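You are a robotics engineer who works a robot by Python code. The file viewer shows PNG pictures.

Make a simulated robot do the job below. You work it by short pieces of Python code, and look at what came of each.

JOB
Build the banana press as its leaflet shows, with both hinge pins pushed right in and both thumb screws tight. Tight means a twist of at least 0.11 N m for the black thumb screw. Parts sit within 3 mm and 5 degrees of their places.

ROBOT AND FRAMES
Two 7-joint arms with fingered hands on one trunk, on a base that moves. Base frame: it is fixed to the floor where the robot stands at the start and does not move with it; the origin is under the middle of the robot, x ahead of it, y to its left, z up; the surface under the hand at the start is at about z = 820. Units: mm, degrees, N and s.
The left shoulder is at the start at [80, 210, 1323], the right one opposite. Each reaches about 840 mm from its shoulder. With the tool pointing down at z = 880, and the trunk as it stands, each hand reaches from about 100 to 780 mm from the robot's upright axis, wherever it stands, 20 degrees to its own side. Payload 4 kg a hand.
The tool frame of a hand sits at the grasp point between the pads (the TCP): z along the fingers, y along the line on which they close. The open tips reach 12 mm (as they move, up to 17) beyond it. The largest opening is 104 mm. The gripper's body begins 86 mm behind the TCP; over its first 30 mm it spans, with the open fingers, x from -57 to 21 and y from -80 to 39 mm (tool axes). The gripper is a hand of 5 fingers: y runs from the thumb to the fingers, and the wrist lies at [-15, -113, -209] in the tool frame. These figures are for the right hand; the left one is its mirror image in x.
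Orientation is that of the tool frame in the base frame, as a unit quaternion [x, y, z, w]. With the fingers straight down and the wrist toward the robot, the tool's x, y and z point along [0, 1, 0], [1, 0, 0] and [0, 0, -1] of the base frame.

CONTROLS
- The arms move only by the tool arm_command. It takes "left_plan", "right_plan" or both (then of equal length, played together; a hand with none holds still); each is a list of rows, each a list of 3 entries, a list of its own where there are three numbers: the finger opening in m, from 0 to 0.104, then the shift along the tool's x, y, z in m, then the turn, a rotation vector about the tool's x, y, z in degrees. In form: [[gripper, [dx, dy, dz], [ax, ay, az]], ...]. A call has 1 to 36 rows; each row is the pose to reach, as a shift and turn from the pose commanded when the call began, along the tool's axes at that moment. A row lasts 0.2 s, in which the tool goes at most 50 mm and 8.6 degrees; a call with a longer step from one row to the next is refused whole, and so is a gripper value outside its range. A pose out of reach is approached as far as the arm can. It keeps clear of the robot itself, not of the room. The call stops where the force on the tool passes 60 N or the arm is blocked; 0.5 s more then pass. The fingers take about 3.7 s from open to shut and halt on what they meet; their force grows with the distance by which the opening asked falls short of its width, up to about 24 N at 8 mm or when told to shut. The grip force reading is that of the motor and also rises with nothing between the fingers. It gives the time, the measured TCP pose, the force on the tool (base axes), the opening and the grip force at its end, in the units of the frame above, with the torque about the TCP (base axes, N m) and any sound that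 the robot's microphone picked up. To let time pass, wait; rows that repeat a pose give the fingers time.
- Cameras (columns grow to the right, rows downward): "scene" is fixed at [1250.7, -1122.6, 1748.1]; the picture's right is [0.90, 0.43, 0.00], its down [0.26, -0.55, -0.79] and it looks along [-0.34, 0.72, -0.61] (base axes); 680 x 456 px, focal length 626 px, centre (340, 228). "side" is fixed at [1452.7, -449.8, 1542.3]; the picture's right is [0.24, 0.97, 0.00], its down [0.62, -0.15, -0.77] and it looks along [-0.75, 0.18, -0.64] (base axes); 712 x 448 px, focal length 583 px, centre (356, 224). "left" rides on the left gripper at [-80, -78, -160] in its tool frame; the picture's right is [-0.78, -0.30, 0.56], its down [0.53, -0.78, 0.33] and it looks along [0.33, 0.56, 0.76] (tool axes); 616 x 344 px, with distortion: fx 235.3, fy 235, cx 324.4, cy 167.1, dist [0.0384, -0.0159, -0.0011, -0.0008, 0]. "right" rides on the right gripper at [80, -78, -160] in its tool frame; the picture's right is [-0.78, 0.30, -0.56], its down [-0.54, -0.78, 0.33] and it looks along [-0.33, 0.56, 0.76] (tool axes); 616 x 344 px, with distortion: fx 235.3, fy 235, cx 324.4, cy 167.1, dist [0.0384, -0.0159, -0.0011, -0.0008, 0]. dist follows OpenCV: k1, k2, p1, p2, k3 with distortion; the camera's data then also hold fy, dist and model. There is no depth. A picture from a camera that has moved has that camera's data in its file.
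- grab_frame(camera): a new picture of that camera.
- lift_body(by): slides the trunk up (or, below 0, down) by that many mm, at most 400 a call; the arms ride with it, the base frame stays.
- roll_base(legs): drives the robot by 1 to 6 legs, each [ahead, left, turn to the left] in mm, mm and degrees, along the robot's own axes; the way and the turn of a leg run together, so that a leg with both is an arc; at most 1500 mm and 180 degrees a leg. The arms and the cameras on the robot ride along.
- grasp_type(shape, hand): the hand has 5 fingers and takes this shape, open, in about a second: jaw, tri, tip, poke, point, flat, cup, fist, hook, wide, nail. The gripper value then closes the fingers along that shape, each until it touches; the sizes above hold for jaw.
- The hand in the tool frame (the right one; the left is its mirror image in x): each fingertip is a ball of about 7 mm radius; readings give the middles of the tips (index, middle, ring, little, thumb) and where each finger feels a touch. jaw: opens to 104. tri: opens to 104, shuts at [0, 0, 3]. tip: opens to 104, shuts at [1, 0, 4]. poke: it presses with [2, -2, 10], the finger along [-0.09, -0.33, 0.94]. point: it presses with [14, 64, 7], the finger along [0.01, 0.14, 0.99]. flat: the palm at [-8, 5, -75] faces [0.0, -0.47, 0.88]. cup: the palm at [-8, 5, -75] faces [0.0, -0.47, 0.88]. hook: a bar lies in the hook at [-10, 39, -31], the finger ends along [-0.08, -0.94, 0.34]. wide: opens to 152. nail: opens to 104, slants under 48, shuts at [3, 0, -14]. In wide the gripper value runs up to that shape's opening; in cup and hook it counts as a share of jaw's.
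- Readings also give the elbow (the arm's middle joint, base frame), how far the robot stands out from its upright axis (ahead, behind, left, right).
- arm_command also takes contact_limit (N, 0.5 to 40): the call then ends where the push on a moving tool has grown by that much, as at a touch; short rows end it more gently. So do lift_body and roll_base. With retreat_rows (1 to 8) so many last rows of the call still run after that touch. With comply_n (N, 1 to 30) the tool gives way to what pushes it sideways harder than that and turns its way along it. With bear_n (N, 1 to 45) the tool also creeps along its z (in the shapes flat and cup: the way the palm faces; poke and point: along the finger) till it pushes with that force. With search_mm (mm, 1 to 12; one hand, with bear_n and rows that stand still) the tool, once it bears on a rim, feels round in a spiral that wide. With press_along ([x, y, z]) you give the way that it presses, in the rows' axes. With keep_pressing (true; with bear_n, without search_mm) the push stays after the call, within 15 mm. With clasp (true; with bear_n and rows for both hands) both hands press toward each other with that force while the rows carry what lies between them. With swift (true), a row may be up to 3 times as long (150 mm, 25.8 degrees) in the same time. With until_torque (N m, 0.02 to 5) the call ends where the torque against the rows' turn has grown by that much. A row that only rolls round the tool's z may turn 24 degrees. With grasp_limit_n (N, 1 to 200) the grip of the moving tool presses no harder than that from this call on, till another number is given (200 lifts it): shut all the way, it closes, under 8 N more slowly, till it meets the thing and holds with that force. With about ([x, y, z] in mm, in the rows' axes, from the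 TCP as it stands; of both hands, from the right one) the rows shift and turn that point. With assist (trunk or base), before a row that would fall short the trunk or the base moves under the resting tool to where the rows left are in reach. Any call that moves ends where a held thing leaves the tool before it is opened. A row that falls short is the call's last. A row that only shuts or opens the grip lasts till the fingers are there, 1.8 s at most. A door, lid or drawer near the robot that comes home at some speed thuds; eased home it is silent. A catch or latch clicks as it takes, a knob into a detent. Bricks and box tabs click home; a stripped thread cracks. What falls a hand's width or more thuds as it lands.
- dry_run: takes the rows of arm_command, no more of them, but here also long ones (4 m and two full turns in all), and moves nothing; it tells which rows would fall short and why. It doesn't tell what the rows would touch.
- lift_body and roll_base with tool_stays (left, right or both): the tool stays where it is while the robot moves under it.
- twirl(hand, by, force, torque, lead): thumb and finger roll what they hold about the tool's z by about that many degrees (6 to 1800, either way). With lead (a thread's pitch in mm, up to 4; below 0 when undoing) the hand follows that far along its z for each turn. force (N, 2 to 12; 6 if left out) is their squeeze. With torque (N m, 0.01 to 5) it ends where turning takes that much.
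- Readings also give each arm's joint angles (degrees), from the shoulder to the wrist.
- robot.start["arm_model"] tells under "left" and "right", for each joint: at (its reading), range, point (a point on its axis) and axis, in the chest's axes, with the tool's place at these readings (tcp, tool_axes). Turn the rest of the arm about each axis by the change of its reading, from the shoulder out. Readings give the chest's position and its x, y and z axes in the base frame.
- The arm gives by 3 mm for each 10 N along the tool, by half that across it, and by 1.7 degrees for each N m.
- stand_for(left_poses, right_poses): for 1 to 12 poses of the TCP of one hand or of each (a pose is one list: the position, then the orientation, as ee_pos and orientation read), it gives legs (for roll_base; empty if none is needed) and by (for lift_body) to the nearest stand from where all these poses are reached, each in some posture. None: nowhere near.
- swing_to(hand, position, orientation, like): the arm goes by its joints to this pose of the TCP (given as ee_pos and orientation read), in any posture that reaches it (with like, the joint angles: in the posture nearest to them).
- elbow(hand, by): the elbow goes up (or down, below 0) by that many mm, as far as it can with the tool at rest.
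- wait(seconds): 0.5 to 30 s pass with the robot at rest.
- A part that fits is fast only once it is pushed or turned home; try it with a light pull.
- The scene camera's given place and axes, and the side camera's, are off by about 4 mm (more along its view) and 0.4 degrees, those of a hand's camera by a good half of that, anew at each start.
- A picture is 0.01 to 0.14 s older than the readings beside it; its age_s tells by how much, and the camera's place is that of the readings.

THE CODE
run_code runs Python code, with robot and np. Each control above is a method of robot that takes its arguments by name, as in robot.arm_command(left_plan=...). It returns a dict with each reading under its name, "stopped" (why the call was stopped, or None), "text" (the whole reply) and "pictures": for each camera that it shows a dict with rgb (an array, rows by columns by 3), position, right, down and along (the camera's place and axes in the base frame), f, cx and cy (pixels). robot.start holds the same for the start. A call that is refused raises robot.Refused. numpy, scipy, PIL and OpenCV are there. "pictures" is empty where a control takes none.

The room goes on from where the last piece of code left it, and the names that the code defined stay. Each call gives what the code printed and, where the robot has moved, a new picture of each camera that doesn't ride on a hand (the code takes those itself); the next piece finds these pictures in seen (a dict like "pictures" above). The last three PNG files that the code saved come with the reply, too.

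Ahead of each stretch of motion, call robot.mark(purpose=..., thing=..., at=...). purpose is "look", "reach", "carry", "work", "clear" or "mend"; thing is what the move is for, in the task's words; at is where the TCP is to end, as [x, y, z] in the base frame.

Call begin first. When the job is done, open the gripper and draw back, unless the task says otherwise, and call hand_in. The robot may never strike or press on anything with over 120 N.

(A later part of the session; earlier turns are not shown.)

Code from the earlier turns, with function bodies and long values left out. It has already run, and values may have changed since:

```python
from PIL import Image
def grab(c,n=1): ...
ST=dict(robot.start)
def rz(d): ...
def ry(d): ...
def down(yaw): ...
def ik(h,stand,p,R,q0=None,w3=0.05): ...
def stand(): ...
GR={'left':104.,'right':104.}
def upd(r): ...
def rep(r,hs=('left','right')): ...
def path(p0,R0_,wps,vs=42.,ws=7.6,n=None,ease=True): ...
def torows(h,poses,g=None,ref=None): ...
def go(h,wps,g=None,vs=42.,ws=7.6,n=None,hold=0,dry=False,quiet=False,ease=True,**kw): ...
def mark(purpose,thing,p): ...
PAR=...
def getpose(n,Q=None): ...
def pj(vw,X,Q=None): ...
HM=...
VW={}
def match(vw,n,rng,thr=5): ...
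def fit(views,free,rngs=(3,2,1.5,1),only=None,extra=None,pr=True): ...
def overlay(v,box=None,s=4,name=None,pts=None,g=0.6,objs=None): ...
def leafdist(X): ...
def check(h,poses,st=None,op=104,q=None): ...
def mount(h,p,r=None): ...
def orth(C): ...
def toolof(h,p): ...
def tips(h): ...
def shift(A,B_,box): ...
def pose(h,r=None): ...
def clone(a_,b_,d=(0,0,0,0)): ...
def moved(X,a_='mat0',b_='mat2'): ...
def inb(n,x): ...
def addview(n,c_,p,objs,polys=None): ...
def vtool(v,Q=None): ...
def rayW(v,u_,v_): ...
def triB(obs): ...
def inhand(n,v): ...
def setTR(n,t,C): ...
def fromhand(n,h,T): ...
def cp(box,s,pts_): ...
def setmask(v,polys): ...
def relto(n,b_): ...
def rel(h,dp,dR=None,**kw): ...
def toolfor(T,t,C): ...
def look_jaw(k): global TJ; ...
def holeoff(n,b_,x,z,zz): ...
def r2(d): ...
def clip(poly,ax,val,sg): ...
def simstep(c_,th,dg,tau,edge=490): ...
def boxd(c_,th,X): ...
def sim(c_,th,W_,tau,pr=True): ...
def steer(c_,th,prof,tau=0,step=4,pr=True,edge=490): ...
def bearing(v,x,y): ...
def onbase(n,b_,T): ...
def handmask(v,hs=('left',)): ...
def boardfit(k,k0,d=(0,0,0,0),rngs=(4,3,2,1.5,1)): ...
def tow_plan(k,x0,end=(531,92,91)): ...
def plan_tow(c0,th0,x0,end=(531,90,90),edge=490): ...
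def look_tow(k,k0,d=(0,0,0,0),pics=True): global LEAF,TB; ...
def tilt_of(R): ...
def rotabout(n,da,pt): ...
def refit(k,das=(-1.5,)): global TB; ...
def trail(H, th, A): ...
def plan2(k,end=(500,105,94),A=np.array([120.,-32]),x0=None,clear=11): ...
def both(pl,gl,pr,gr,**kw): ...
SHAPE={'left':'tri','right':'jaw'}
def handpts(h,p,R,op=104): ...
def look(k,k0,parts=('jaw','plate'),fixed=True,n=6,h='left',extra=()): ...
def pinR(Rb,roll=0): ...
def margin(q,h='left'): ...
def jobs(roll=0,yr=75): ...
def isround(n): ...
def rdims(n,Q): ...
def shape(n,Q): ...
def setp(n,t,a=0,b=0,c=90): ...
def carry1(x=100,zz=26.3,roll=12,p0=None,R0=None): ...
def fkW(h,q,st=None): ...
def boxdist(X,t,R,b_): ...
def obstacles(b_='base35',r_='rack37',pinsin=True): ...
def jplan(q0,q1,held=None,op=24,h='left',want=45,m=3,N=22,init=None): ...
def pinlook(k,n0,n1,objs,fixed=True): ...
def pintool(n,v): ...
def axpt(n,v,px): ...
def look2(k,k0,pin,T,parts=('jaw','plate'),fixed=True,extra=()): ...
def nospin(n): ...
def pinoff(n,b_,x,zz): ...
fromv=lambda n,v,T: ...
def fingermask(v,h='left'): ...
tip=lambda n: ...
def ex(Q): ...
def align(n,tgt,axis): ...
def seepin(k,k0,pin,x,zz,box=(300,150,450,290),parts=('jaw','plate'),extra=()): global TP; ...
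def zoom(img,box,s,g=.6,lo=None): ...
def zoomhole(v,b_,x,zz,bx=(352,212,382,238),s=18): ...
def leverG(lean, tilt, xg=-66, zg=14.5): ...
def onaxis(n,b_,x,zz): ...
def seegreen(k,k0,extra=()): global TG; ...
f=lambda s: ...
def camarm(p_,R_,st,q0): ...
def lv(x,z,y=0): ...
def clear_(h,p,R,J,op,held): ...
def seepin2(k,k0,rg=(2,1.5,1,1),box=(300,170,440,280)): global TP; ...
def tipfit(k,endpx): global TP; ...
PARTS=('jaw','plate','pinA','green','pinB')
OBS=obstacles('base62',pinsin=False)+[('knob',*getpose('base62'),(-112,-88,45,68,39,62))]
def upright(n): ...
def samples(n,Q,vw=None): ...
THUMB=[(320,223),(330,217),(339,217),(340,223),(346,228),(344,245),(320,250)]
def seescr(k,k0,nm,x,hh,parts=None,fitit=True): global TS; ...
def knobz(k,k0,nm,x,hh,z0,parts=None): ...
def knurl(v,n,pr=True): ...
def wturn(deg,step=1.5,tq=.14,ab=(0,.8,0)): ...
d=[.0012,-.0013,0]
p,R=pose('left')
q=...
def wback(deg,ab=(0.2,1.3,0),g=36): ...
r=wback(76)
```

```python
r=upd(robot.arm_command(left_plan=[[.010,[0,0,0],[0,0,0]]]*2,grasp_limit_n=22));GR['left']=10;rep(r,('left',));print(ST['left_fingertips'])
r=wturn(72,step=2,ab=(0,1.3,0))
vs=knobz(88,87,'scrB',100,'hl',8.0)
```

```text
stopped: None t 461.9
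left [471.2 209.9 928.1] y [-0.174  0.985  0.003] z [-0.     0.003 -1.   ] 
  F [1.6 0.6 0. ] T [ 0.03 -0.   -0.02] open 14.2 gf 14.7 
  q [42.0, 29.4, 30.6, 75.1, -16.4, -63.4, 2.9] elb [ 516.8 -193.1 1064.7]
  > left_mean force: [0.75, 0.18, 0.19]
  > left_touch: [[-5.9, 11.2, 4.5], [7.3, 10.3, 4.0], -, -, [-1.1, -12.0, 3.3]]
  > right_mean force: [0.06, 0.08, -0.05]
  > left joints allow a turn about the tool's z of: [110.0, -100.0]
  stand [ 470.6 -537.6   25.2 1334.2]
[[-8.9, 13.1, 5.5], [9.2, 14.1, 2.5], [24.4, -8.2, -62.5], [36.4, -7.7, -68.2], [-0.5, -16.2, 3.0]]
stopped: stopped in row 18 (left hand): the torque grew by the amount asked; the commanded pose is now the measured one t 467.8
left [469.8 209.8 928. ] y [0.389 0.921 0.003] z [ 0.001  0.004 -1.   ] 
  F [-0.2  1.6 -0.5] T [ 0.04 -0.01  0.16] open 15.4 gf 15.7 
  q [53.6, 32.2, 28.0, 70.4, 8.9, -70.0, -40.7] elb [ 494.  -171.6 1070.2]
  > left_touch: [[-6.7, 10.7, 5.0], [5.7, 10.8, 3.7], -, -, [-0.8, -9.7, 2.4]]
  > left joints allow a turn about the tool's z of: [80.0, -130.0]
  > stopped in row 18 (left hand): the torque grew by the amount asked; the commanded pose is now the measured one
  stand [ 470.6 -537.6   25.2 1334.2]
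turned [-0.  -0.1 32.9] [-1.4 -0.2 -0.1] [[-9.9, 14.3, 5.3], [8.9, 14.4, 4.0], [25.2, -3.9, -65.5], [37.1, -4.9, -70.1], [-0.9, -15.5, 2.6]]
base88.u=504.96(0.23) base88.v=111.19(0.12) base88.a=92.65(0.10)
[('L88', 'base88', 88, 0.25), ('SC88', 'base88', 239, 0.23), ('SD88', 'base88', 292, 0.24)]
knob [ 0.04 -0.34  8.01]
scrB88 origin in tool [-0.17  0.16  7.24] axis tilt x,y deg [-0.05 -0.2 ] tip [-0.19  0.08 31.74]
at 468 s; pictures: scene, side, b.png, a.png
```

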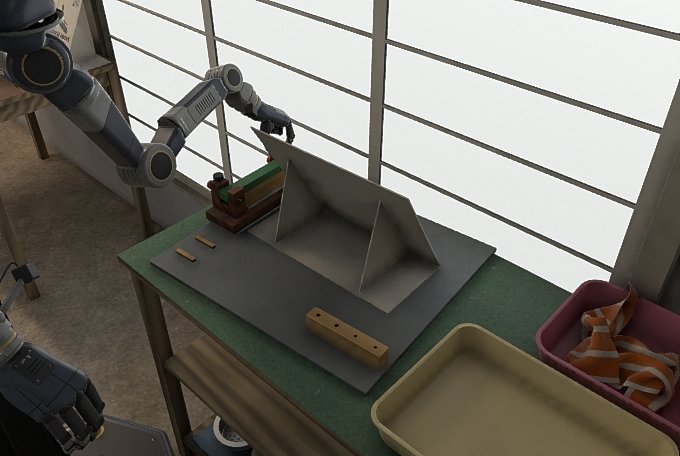

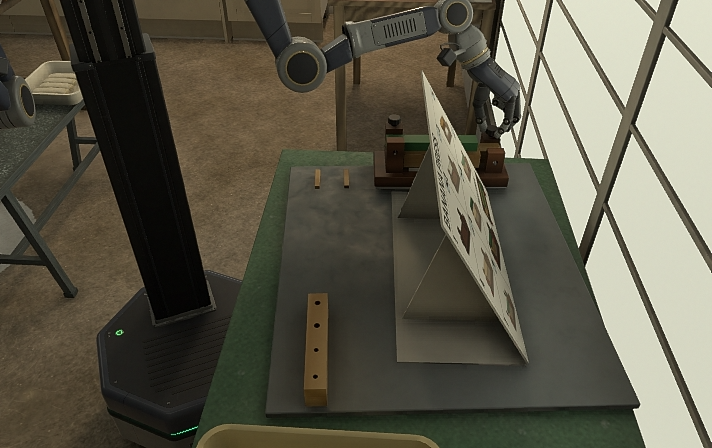

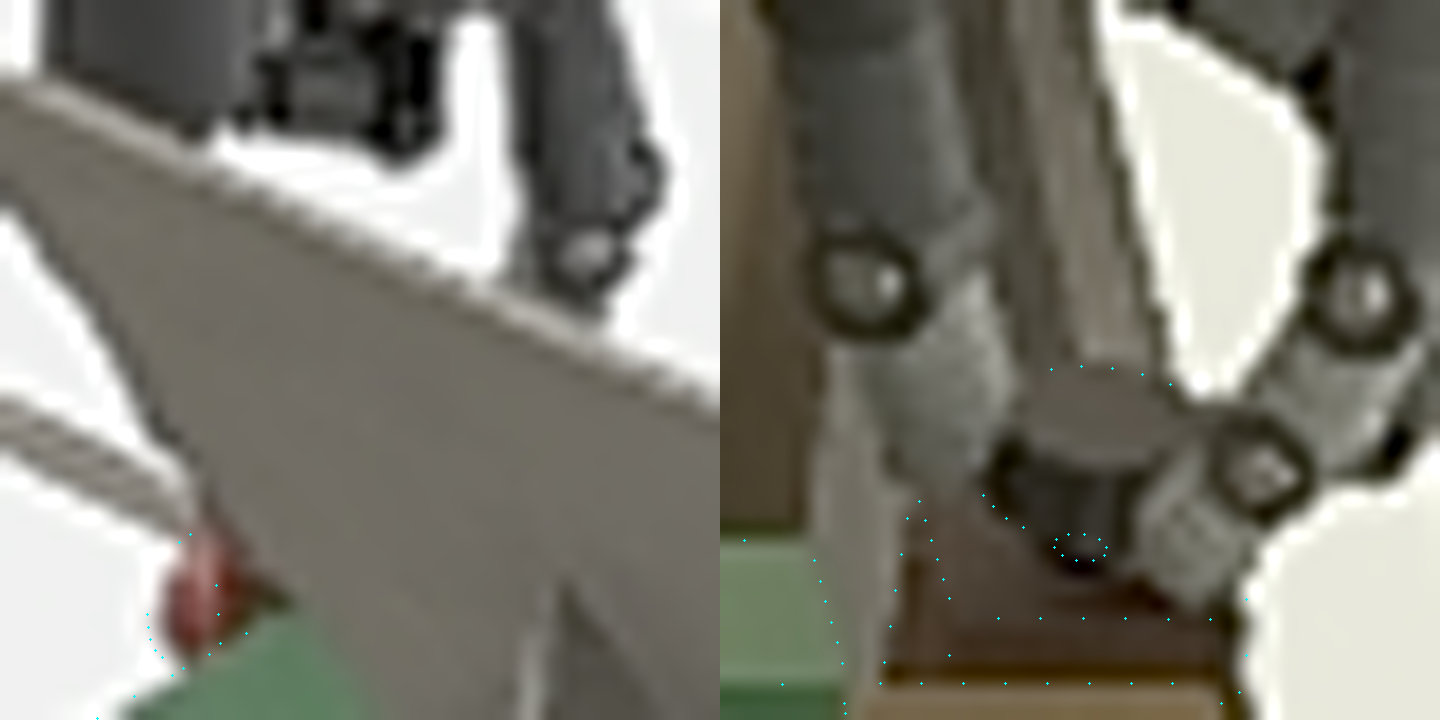

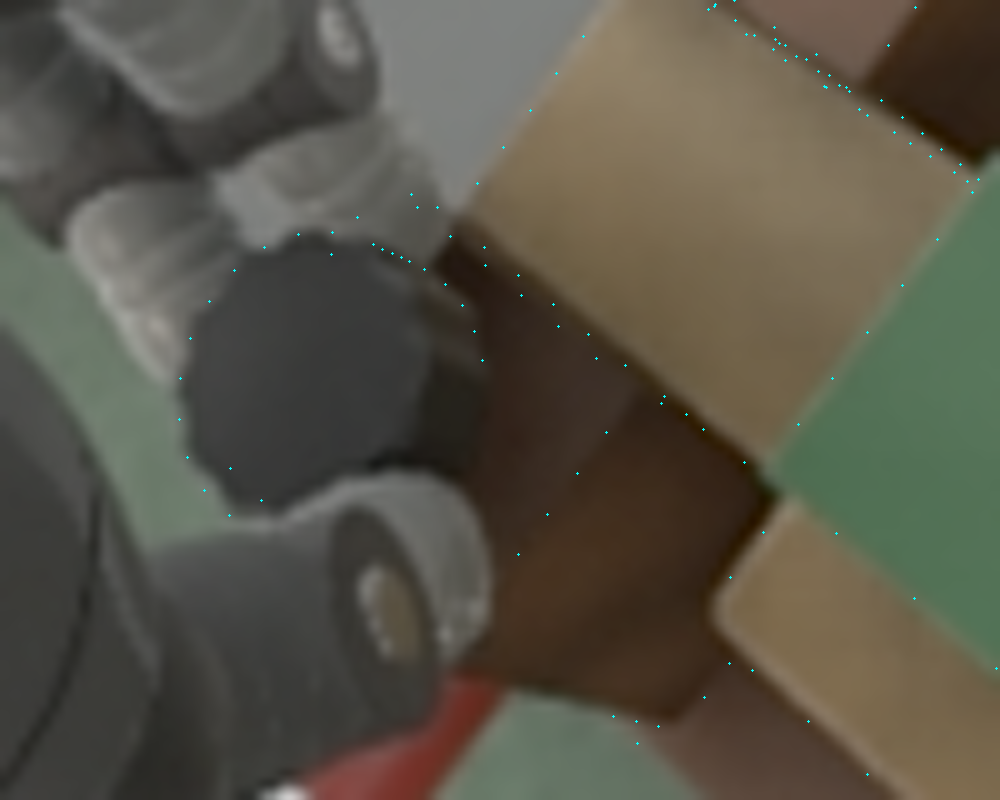

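```python
r=upd(robot.wait(seconds=0.5));rep(r,('left',));print([l for l in r['text'].split('\n') if 'torque' in l or 'sound' in l])
for i in range(6):
    g=robot.grab_frame(camera='left');print({k:v for k,v in g.items() if 'torque' in k})
```

```text
stopped: None t 468.3
left [469.9 209.8 928. ] y [0.389 0.921 0.004] z [ 0.002  0.004 -1.   ] 
  F [-0.7  1.8  0.7] T [ 0.05 -0.03  0.16] open 15.4 gf 15.5 
  q [53.6, 32.2, 28.0, 70.4, 8.9, -70.0, -40.7] elb [ 494.  -171.6 1070.2]
  > left_mean force: [-0.13, 1.54, 0.18]
  > left_touch: [[-6.9, 11.5, 5.4], [6.1, 11.8, 3.3], -, -, [0.7, -12.1, 3.2]]
  > right_mean force: [-0.17, 0.32, -0.18]
  stand [ 470.6 -537.6   25.2 1334.2]
['left_torque: [0.04, -0.04, 0.16]', 'right_torque: [0.02, 0.0, -0.02]']
{}
{}
{}
{}
{}
{}
at 468 s; pictures: scene, side
```

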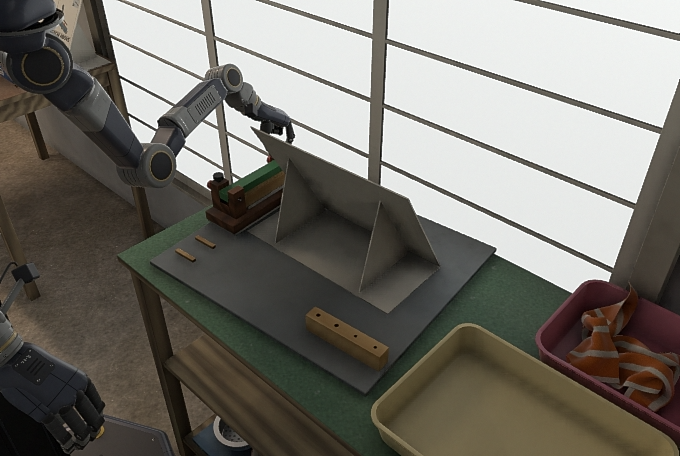

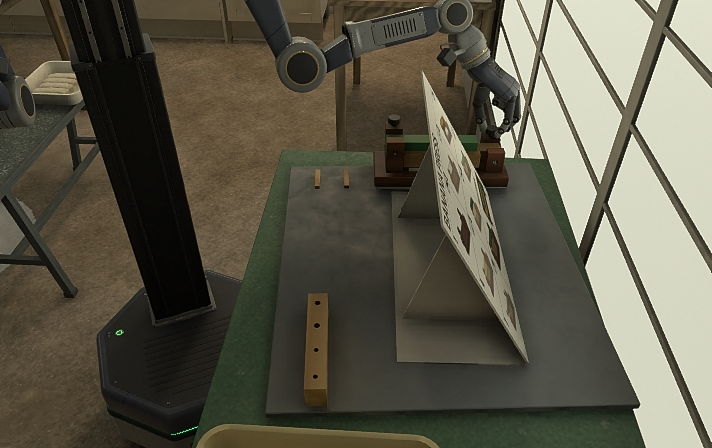

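```python
k=89
clone('mat48','mat89');clone('rack37','rack89');clone('base88','base89')
o=['mat89','rack89','base89']
addview('SC89','scene',grab('scene',8),o);addview('SD89','side',grab('side',8),o);handmask('SC89',('left','right'));handmask('SD89',('left','right'))
boardfit(89,48)
def yawof(n): 
    R=getpose(n)[1];return np.degrees(np.arctan2(R[1,0],R[0,0]))
for n in('mat0','mat48','mat89','rack4','rack89','base89'): print(n,getpose(n)[0].round(1),round(yawof(n),2))
print([ (o[0],)+tuple(np.round(x,1) if np.ndim(x)<2 else '' for x in o[1:]) for o in OBS])
print({k:round(v,1) for k,v in PAR.items() if '.' not in k})
print(getpose('pinA88')[0],getpose('pinB88')[0])
```

```text
mat89.u=759.66(0.14) mat89.v=73.50(0.14) mat89.a=4.32(0.04) rack89.u=976.40(0.23) rack89.v=-101.06(0.12) rack89.a=4.29(0.11)
[('SC89', 'mat89', 100, 0.12), ('SC89', 'rack89', 109, 0.12), ('SD89', 'mat89', 150, 0.25), ('SD89', 'rack89', 108, 0.25)]
mat0 [806.3  68.3 829. ] -0.98
mat48 [759.8  73.  829. ] 4.4
mat89 [759.7  73.5 829. ] 4.32
rack4 [ 996.7 -118.1  831.1] 0.7
rack89 [ 976.4 -101.1  831.1] 4.29
base89 [505.  111.2 864.2] 92.65
[('table', array([0., 0., 0.]), '', array([ 396, 1500, -240,  356,  700,  821])), ('board', array([0., 0., 0.]), '', array([ 445, 1070, -200,  350,  700,  840])), ('press', array([505.3, 111.1, 864.2]), '', array([-139,  129,  -50,   50,  -30,    0])), ('posts', array([505.3, 111.1, 864.2]), '', array([-117,  117,  -36,   46,    0,   72])), ('rack', array([ 976.7, -101.3,  831.1]), '', array([-88,  88, -16,  16,   0,  57])), ('stand', array([0., 0., 0.]), '', array([ 640,  900,   12,   90,  800, 1020])), ('knob', array([505.3, 111.1, 864.2]), '', array([-112,  -88,   45,   68,   39,   62]))]
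{'bL': 128.8, 'bW': 49.3, 'bT': 23.9, 'px': 100.0, 'pl': 16.8, 'gap': 15.8, 'thin': 35.1, 'thick': 45.4, 'hl': 48.3, 'ht': 72.2, 'hb': 27.6, 'zl': 26.3, 'zt': 50.4, 'sy': 31.2, 'hr': 4.2, 'plL': 65.1, 'plW': 28.0, 'plT': 7.9, 'plH': 51.8, 'plr': 4.1, 'jL': 181.8, 'jS': 28.9, 'jE': 13.9, 'jW': 27.7, 'jw': 15.0, 'jH': 30.8, 'jz': 18.0, 'gL': 164.6, 'gE': 16.9, 'gW': 15.0, 'gH': 19.1, 'gz': 10.1, 'rL': 87.7, 'rW': 15.1, 'rH': 39.9, 'mL': 299.7, 'mW': 260.1, 'mT': -0.0, 'bL2': 138.5, 'jh': 31.2, 'jb': 4.0, 'kr': 10.7, 'kh': 19.8, 'pr_': 3.7, 'pL': 86.0, 'sr': 12.6, 'sh': 8.4, 'tr': 3.0, 'sL': 24.5}
[453.73665076 208.66417649 890.2574871 ] [463.31633278   9.06696621 914.55295865]
at 468 s; pictures: none, as the robot has not moved
```

```python
tb,Rb=getpose('base89')
FINE=[('board',tb,Rb,np.array([-139,129,-50,50,-34,0])),('post',tb,Rb,np.array([83,117,-36,46,0,49])),('pin',tb,Rb,np.array([89,111,45,68,15,38])),('scr',tb,Rb,np.array([87,113,18,44,48,66])),('lever',tb,Rb,np.array([-120,75,-16,16,0,64])),('scrA',tb,Rb,np.array([-117,-83,-36,46,0,90]))]
def fine(p,R,op):
    X,rad=handpts('left',p,R,op);return np.array([(boxdist(X,*o[1:])-rad).min() for o in FINE]).round()
yc=228
c0=inb('mat89',(-299.7,yc,0));c1=inb('mat0',(-299.7,yc,0));print(c0,c1,c1-c0)
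Rp=down(78);tipo=Rp@np.array([-8.5,8,4.])
P0=np.array([c0[0]-7,c0[1],829.])-tipo;P1=np.array([c1[0]-7,c1[1],829.])-tipo;print(P0,P1)
p,R=pose('left');pre=P0+[-9,0,22]
wp=[(p+[0,0,22],R),(p+[-14,22,36],down(72)),(P0+[-9,-2,95],down(77)),(pre,Rp)]
ps=path(p,R,wp,28,7.6,None,True);q=ST['left_joint angles']
for pp,RR in ps+[(P0+[-9,0,0],Rp),(P0,Rp)]:
    q,e,J=ik('left',stand(),pp,RR,q);print(pp.round(),q,e,np.round(clear_('left',pp,RR,J,20,None))[[0,-1]],fine(pp,RR,36),fine(pp,RR,4))
q,e,J=ik('left',stand(),P1,down(73),q);print(q,e,np.linalg.norm(J[2]-J[0]))
go('left',wp+[(P0+[-9,0,0],Rp),(P1,down(73))],g=4,dry=True)
```

```text
[443.63230017 278.26455444 828.98551718] [510.50274018 301.37233943 828.98788655] [66.87044001 23.10778499  0.00236937]
[426.65475204 272.20662301 833.        ] [493.52519205 295.314408   833.        ]
[470. 210. 940.] [ 56.  32.  24.  71.   9. -71. -38.] 0.0 [45. 75.] [ 65.  16.  29.   2.  19. 138.] [ 65.  16.  28.  -1.  19. 139.]
[467. 216. 958.] [ 58.  34.  21.  72.   9. -73. -35.] 0.0 [57. 76.] [ 83.  34.  46.  18.  32. 146.] [ 83.  34.  45.  17.  34. 151.]
[453. 236. 964.] [ 61.  37.  18.  68.   7. -71. -32.] 0.0 [81. 78.] [ 90.  41.  51.  25.  51. 168.] [ 89.  41.  52.  24.  56. 172.]
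[436. 253. 954.] [ 64.  40.  16.  61.   8. -68. -31.] 0.0 [98. 79.] [ 83.  38.  43.  28.  68. 180.] [ 82.  40.  48.  31.  75. 180.]
[421. 267. 938.] [ 67.  42.  14.  55.   9. -63. -31.] 0.0 [110.  80.] [ 72.  40.  37.  38.  83. 179.] [ 73.  45.  46.  44.  88. 179.]
[418. 271. 913.] [ 68.  42.  12.  50.  10. -58. -31.] 0.0 [104.  82.] [ 53.  38.  27.  39.  81. 167.] [ 55.  45.  39.  40.  83. 167.]
[418. 272. 887.] [ 69.  42.  11.  45.  11. -53. -31.] 0.0 [95. 82.] [ 36.  34.  22.  36.  76. 153.] [ 39.  34.  25.  37.  76. 153.]
[418. 272. 867.] [ 70.  42.  10.  41.  12. -49. -32.] 0.0 [87. 83.] [ 30.  33.  15.  29.  71. 143.] [ 34.  33.  19.  29.  71. 143.]
[418. 272. 855.] [ 70.  42.   9.  38.  13. -47. -32.] 0.0 [83. 83.] [ 30.  28.  15.  28.  62. 139.] [ 34.  28.  19.  28.  62. 139.]
[418. 272. 833.] [ 71.  43.   8.  32.  15. -42. -34.] 0.0 [76. 83.] [ 28.  25.   7.  27.  40. 132.] [ 26.  25.   7.  27.  40. 132.]
[427. 272. 833.] [ 70.  42.   7.  33.  14. -42. -32.] 0.0 [69. 83.] [ 19.  16.   0.  19.  40. 130.] [ 17.  16.   0.  19.  40. 130.]
[ 65.  50.   5.  21.  15. -36. -31.] 0.0 582.532402532254
9 rows every row is in reach
left fingertips at the last pose, as now bent (base frame): [[573.0, 149.0, 830.0], [557.0, 159.0, 831.0], [534.0, 153.0, 901.0], [524.0, 159.0, 905.0], [549.0, 129.0, 832.0]]
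at 468 s; pictures: scene, side
```

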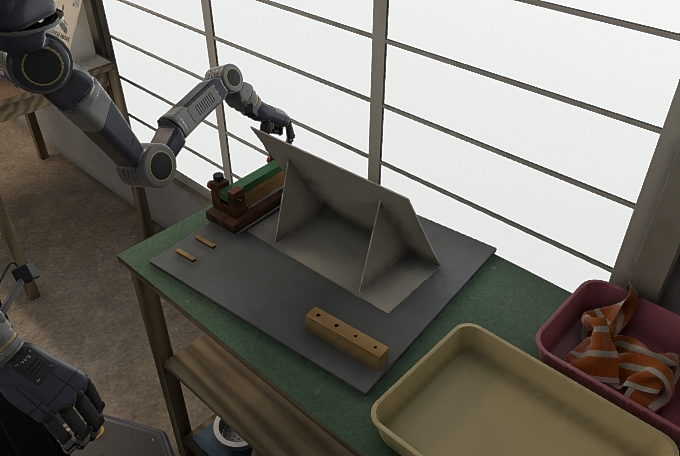

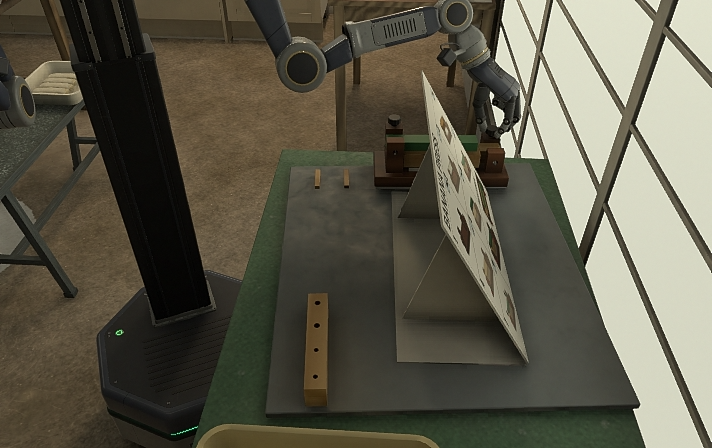

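```python
st=stand()
for dz in (0,-90):
  s2=(st[0],st[1],st[2],st[3]+dz)
  for yw,yc in ((78,242),(70,240),(62,238),(52,235),(42,232),(30,230)):
    c0=inb('mat89',(-299.7,yc,0));c1=inb('mat0',(-299.7,yc,0));Rp=down(yw);tipo=Rp@np.array([-8.5,8,4.])
    P0=np.array([c0[0]-7,c0[1],829.])-tipo;P1=np.array([c1[0]-7,c1[1],829.])-tipo
    q,e,J=ik('left',s2,P0,Rp,ST['left_joint angles']);q1,e1,J1=ik('left',s2,P1,Rp,q)
    print(dz,yw,yc,fine(P0,Rp,4),q,e,np.linalg.norm(J[2]-J[0]).round(),'|',q1,e1,np.linalg.norm(J1[2]-J1[0]).round(),J1[1])
```

```text
0 78 242 [ 23.  22.  12.  23.  40. 141.] [ 67.  47.  23.  26.   5. -40. -38.] 0.0 575.0 | [ 63.  54.  17.  13.   1. -31. -25.] 0.0 591.0 [ 469.  -81. 1144.]
0 70 240 [ 28.  28.  16.  30.  41. 138.] [ 69.  50.  24.  21.  11. -42. -51.] 0.0 582.0 | [ 65.  58.  18.   6.   9. -31. -41.] 0.0 597.0 [ 458.  -69. 1159.]
0 62 238 [ 32.  33.  21.  36.  45. 132.] [ 72.  54.  25.  13.  14. -43. -63.] 0.0 591.0 | [ 67.  60.  21.   2.  14. -34. -55.] 4.7 599.0 [ 450.  -63. 1168.]
0 52 235 [ 37.  40.  27.  43.  55. 129.] [ 76.  60.  27.   2.  15. -44. -77.] 4.4 598.0 | [ 69.  60.  24.   2.  15. -39. -69.] 14.4 599.0 [ 445.  -61. 1171.]
0 42 232 [ 41.  45.  33.  48.  67. 131.] [ 77.  61.  29.   2.  14. -49. -86.] 16.6 599.0 | [ 70.  61.  28.   2.  14. -44. -79.] 25.6 599.0 [ 442.  -60. 1173.]
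0 30 230 [ 39.  46.  41.  49.  85. 142.] [ 77.  61.  30.   2.  13. -55. -96.] 33.0 599.0 | [ 70.  62.  31.   2.  12. -51. -90.] 41.5 599.0 [ 440.  -58. 1177.]
-90 78 242 [ 23.  22.  12.  23.  40. 141.] [ 63.  46.  24.  46.   2. -57. -32.] 0.0 535.0 | [ 58.  50.  19.  39.  -2. -52. -22.] 0.0 552.0 [ 486.  -98. 1037.]
-90 70 240 [ 28.  28.  16.  30.  41. 138.] [ 65.  48.  23.  43.   7. -60. -43.] 0.0 543.0 | [ 60.  52.  19.  36.   5. -54. -33.] 0.0 558.0 [ 478.  -91. 1043.]
-90 62 238 [ 32.  33.  21.  36.  45. 132.] [ 68.  50.  23.  39.  11. -62. -53.] 0.0 552.0 | [ 63.  54.  19.  32.  10. -55. -44.] 0.0 566.0 [ 470.  -82. 1053.]
-90 52 235 [ 37.  40.  27.  43.  55. 129.] [ 70.  54.  23.  32.  14. -65. -65.] 0.0 566.0 | [ 65.  58.  19.  24.  14. -58. -58.] 0.0 578.0 [ 459.  -68. 1070.]
-90 42 232 [ 41.  45.  33.  48.  67. 131.] [ 73.  60.  23.  21.  16. -67. -76.] 0.0 581.0 | [ 69.  65.  20.  11.  17. -58. -70.] 0.0 592.0 [ 443.  -50. 1100.]
-90 30 230 [ 39.  46.  41.  49.  85. 142.] [ 78.  69.  26.   2.  14. -65. -89.] 3.9 599.0 | [ 71.  70.  24.   2.  15. -60. -83.] 12.2 599.0 [ 433.  -39. 1123.]
at 468 s; pictures: none, as the robot has not moved
```

```python
yc=237;Rp=down(65)
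c0=inb('mat89',(-299.7,yc,0));c1=inb('mat0',(-299.7,yc,0));tipo=Rp@np.array([-8.5,8,4.])
P0=np.array([c0[0]-7,c0[1],829.])-tipo;P1=np.array([c1[0]-7,c1[1],829.])-tipo;print(P0,P1)
p,R=pose('left')
mark('clear','second thumb screw',p+[0,0,28])
ps=[(p,R),(p+[0,0,9],R),(p+[0,0,28],R)]
r=upd(robot.arm_command(left_plan=torows('left',ps,36),grasp_limit_n=200));GR['left']=36;rep(r,('left',))
assert r['stopped'] is None
mark('mend','loose board with the leaflet',P0)
p,R=pose('left')
r=go('left',[(p+[-16,26,8],None),(P0+[-9,0,116],Rp)],g=4,vs=28)
assert r['stopped'] is None
r=upd(robot.lift_body(by=-90));rep(r,('left','right'));print(ST['left_fingertips'])
vs=look(90,88,PARTS,True,8,extra=['mat89'])
overlay('L90',(0,0,616,344),2,'a.png')
```

```text
[424.86939344 283.580747   833.        ] [492.5716554  306.71282364 833.        ]
stopped: None t 470.2
left [470.  209.5 957.4] y [0.391 0.92  0.005] z [ 0.002  0.005 -1.   ] 
  F [0.3 0.8 0.1] T [ 0.02  0.01 -0.01] open 36.1 gf 0.0 
  q [53.7, 33.9, 27.5, 73.6, 8.1, -74.7, -39.6] elb [ 497.4 -165.  1077.4]
  > left joints allow a turn about the tool's z of: [80.0, -140.0]
  stand [ 470.6 -537.6   25.2 1334.2]
stopped: None t 471.7
left [415.5 284.5 948.3] y [ 0.419  0.908 -0.004] z [-0.002 -0.003 -1.   ] 
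  F [ 0.1 -0.3 -0.2] T [ 0.01 -0.02  0.02] open 4.1 gf 0.0 
  q [65.9, 50.5, 26.5, 44.9, 7.1, -66.5, -49.7] elb [ 459.5  -94.2 1128.2]
  > left joints allow a turn about the tool's z of: [30.0, -100.0]
  stand [ 470.6 -537.6   25.2 1334.9]
stopped: None t 473.4
left [416.3 285.4 858.7] y [ 0.418  0.908 -0.003] z [-0.003 -0.002 -1.   ] 
  F [ 0.5 -0.3  0.3] T [-0.03 -0.02  0.01] open 3.8 gf 0.0 
  q [65.9, 50.5, 26.6, 45.0, 7.1, -66.4, -49.7] elb [ 460.3  -91.6 1037.5]
right [ 916.  -579.6  939.4] y [ 0.903  0.43  -0.009] z [-0.002 -0.015 -1.   ] 
  F [ 1.1  0.5 -0.8] T [-0.01 -0.01  0.01] open 30.6 gf 0.0 
  q [18.9, -1.9, -9.1, 131.1, 5.2, -93.0, -8.4] elb [ 605.8 -698.5  945.6]
  stand [ 470.6 -537.6   25.2 1244.7]
[[-9.3, 8.2, 3.8], [9.3, 9.1, 3.9], [26.0, -7.4, -56.0], [35.3, -8.6, -61.4], [-0.3, -10.2, 2.5]]
at 473 s; pictures: scene, side, a.png
```

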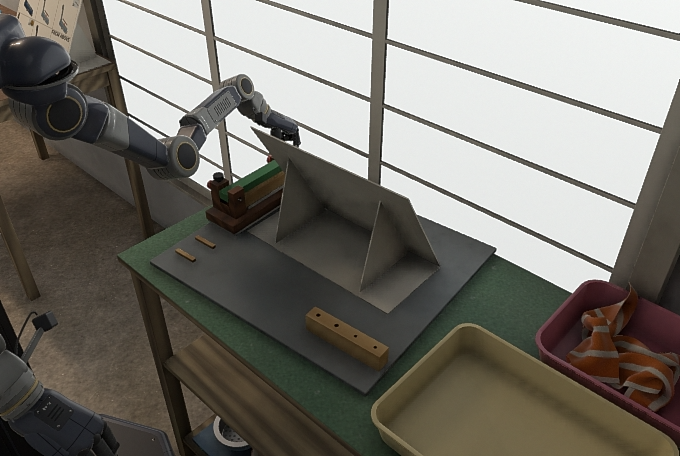

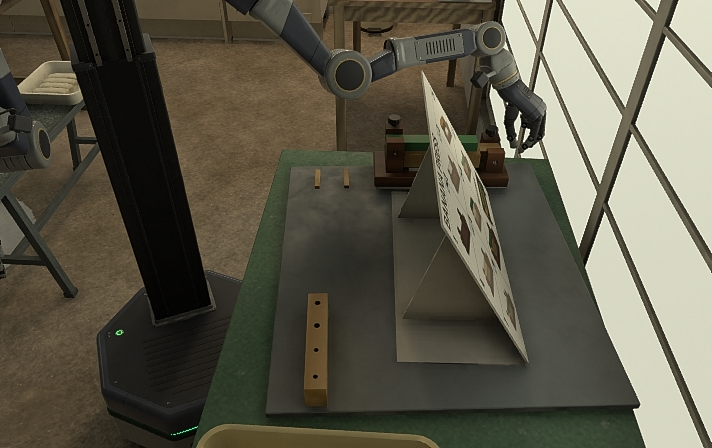

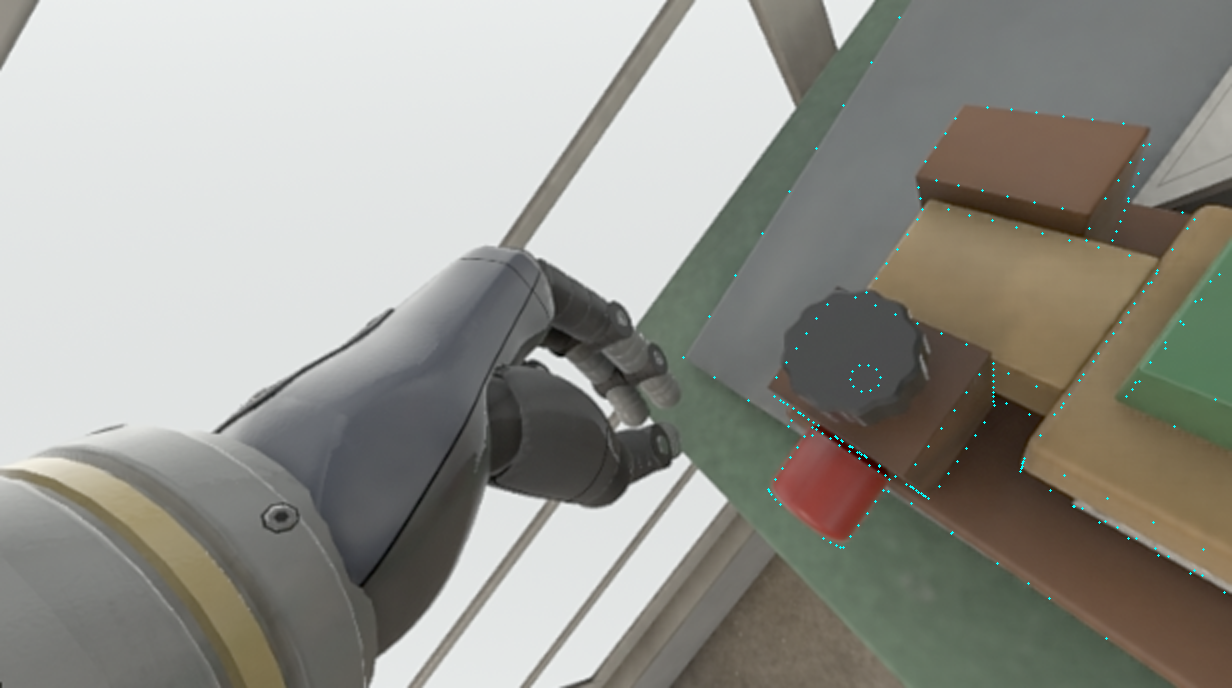

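```python
setmask('L90',HM['left']+[THUMB])
fit(['L90'],['L90:uvzabc'],rngs=(3,2,1.5,1),only=['base90','mat89'])
print(vtool('L90')[0],pose('left')[0])
pts=[inb('mat89',(299.7,-260.1,z-829)) for z in (820,831)]+[inb('mat89',(299.7,-240.1,z-829)) for z in (820,831)]
ims=[]
for v in('SC90','SD90'):
    c_=pj(VW[v],pts[0])[0].round().astype(int);ims.append(overlay(v,(c_[0]-15,c_[1]-25,c_[0]+25,c_[1]+15),16,pts=pts))
Image.fromarray(np.hstack(ims)).save('b.png')
```

```text
[('L90', 'base90', 87, 0.23), ('L90', 'mat89', 28, 0.12)]
[415.52099267 284.68546557 858.77343988] [416.2727199  285.3715652  858.67102674]
at 473 s; pictures: b.png
```

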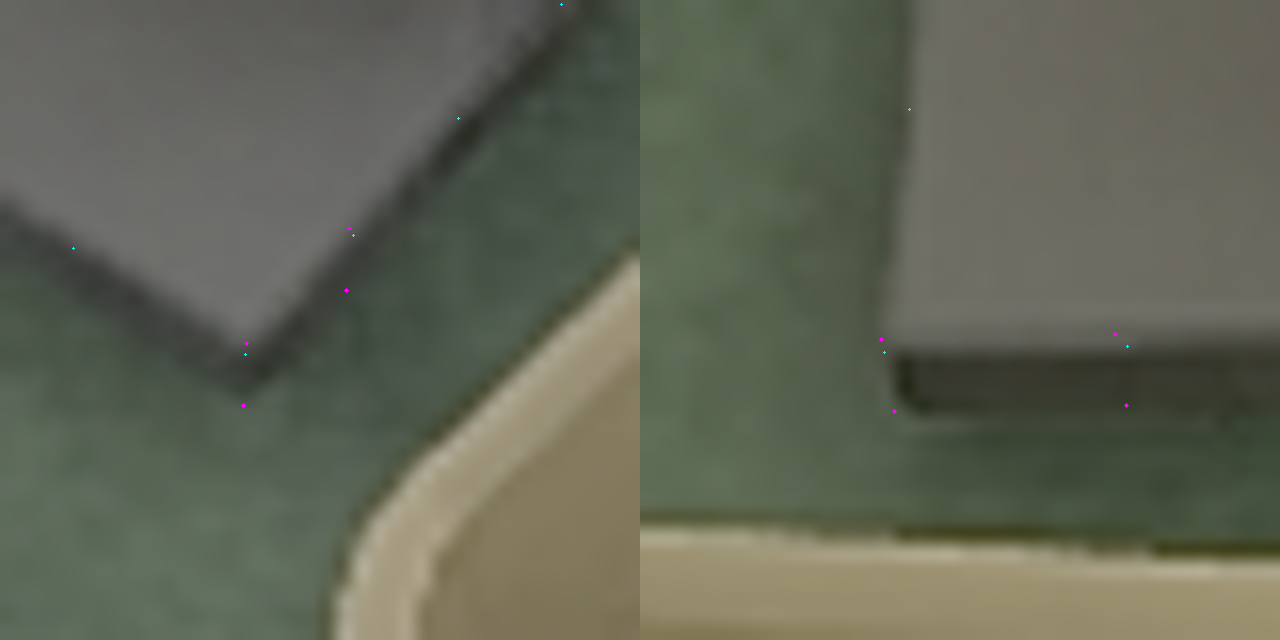

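```python
r=go('left',[(P0+[-5,1,0.3],Rp)],vs=5,contact_limit=3)
mark('mend','loose board with the leaflet',P1)
p,R=pose('left');dirp=(P1-P0)/np.linalg.norm(P1-P0)
z=832.5
r=go('left',[(np.r_[(P0+[1,1,0])[:2],z],Rp),(np.r_[(P0+[1,1,0]+dirp*24)[:2],z],down(63.5))],vs=3.4,contact_limit=28)
def bl(k,k0,d=(0,0,0,0)):
    clone(f'mat{k0}',f'mat{k}');clone(f'rack{k0}',f'rack{k}');o=[f'mat{k}',f'rack{k}']
    addview(f'SC{k}','scene',grab('scene',8),o);addview(f'SD{k}','side',grab('side',8),o);handmask(f'SC{k}',('left','right'));handmask(f'SD{k}',('left','right'))
    boardfit(k,k0,d,rngs=(6,4,3,2,1.5,1));addview(f'L{k}','left',grab('left',6),o)
    overlay(f'L{k}',(250,80,616,344),3,'a.png');overlay(f'SD{k}',(250,100,660,430),3,'b.png')
    print('off',(getpose(f'mat{k}')[0]-getpose('mat0')[0]).round(1),round(yawof(f'mat{k}')-yawof('mat0'),2))
print(ST['left_fingertips'])
bl(91,89,(13,-2,0,-1.6))
```

```text
stopped: None t 475.2
left [418.6 283.4 834.2] y [0.425 0.905 0.   ] z [ 0.001 -0.001 -1.   ] 
  F [ 0.9 -0.3  0.4] T [-0.02  0.04 -0.01] open 3.8 gf 0.0 
  q [66.2, 49.5, 26.9, 41.4, 8.2, -62.5, -51.7] elb [ 460.1  -94.9 1038.4]
  > left joints allow a turn about the tool's z of: [30.0, -100.0]
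  stand [ 470.6 -537.6   25.2 1244.7]
stopped: None t 477.9
left [440.5 291.7 833.9] y [0.44  0.898 0.003] z [-0.007  0.007 -1.   ] 
  F [-14.1  -4.9   4.3] T [-0.01 -0.   -0.08] open 3.2 gf 0.1 
  q [64.1, 50.7, 26.1, 39.1, 7.2, -60.2, -50.0] elb [ 468.8  -94.6 1043.1]
  > left_touch: [[-12.7, 9.9, 4.8], -, -, -, -]
  > left joints allow a turn about the tool's z of: [30.0, -100.0]
  stand [ 470.5 -537.6   25.3 1245.2]
[[-7.9, 4.0, 3.5], [9.3, 9.1, 3.9], [26.0, -7.4, -56.0], [35.3, -8.6, -61.4], [-0.3, -10.2, 2.5]]
mat91.u=768.43(0.14) mat91.v=71.08(0.14) mat91.a=3.06(0.04) rack91.u=981.26(0.24) rack91.v=-108.28(0.11) rack91.a=3.11(0.12)
[('SC91', 'mat91', 98, 0.13), ('SC91', 'rack91', 107, 0.11), ('SD91', 'mat91', 150, 0.25), ('SD91', 'rack91', 97, 0.16)]
off [-37.8   2.8  -0. ] 4.03
at 478 s; pictures: scene, side, a.png, b.png
```

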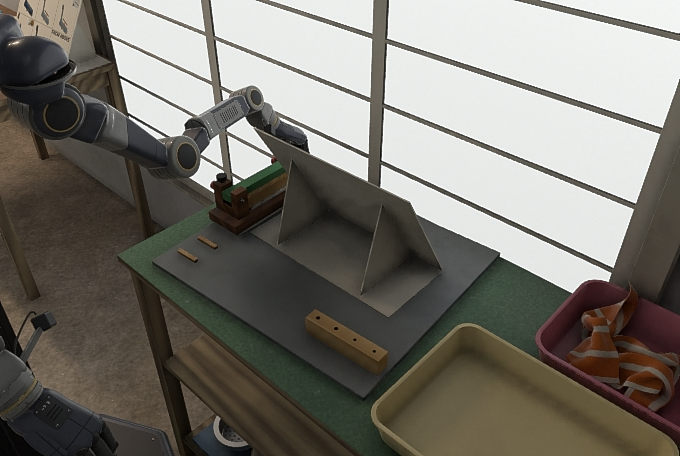

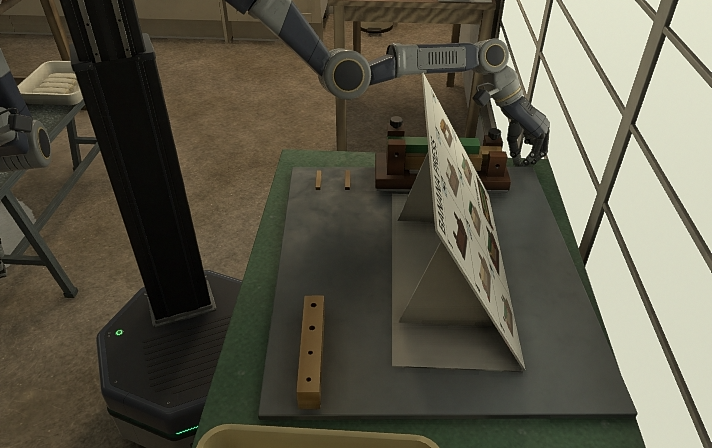

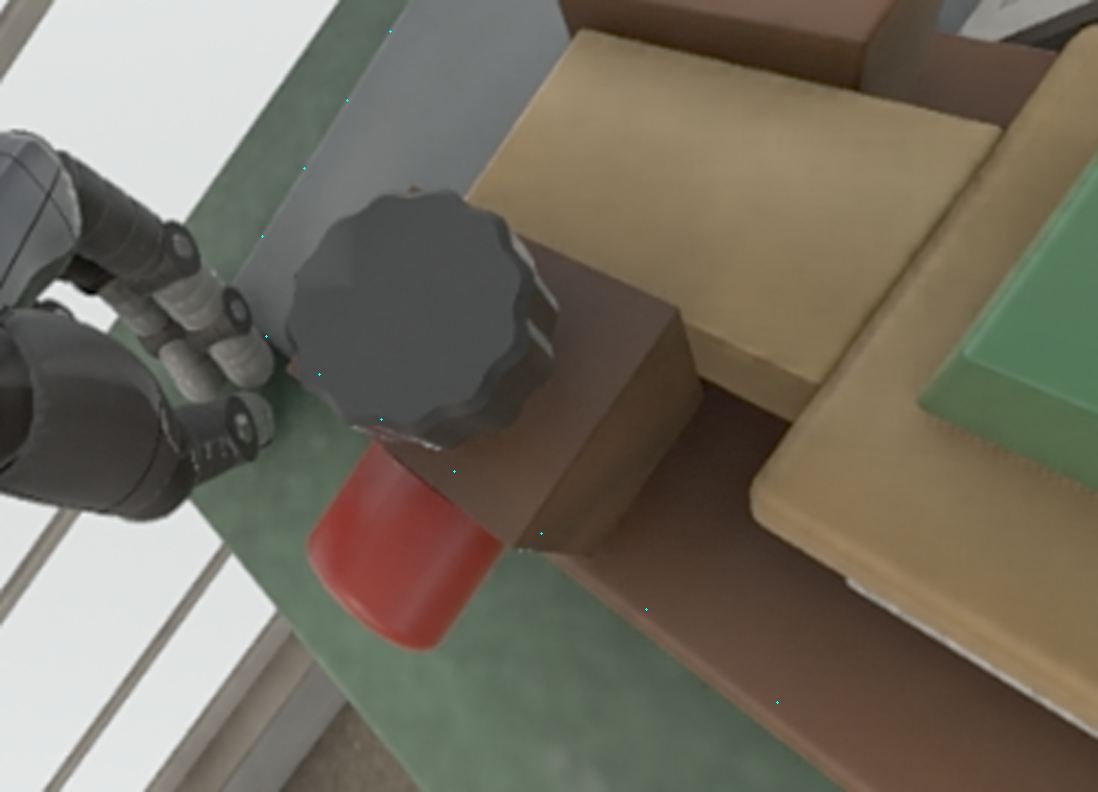

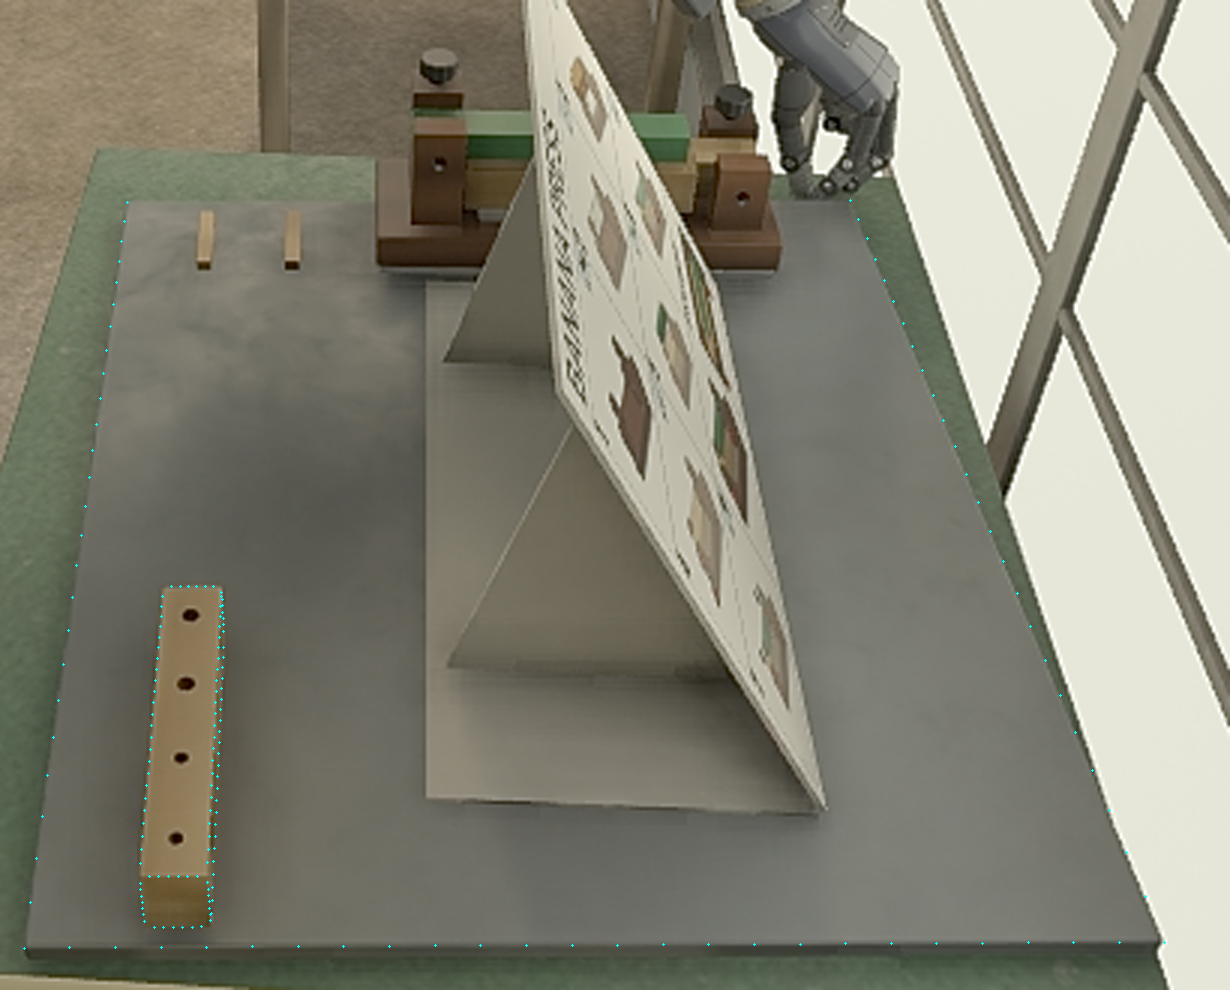

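```python
p,R=pose('left')
r=go('left',[(p+[12,4,-1],rz(-1)@R),(p+[51,17.5,-1.2],rz(-4)@R)],vs=3.4,contact_limit=18)
print(ST['left_fingertips'])
p2,_=pose('left');s=(p2-p)[0]/13.5
bl(92,91,(8.8*s,-2.2*s,0,-1.2*s))
```

```text
stopped: None t 482.1
left [490.7 309.3 833.8] y [0.501 0.866 0.003] z [-0.006  0.007 -1.   ] 
  F [-15.1  -0.8   4.8] T [-0.01 -0.    0.1 ] open 2.1 gf 0.0 
  q [61.5, 55.1, 24.6, 30.8, 6.9, -56.1, -49.2] elb [ 478.9  -79.4 1057.6]
  > left_touch: [[-13.9, 13.9, 3.5], -, -, -, -]
  > left joints allow a turn about the tool's z of: [20.0, -80.0]
  stand [ 470.5 -537.6   25.3 1244.7]
[[-7.6, 7.8, 5.3], [9.3, 9.1, 3.9], [26.0, -7.4, -56.0], [35.3, -8.6, -61.4], [-0.3, -10.2, 2.5]]
mat92.u=803.04(0.21) mat92.v=65.50(0.14) mat92.a=-1.31(0.04) rack92.u=1001.83(0.23) rack92.v=-129.43(0.10) rack92.a=-1.22(0.11)
[('SC92', 'mat92', 96, 0.13), ('SC92', 'rack92', 110, 0.01), ('SD92', 'mat92', 120, 0.35), ('SD92', 'rack92', 109, 0.13)]
off [-3.2 -2.8 -0. ] -0.33
at 482 s; pictures: scene, side, a.png, b.png
```

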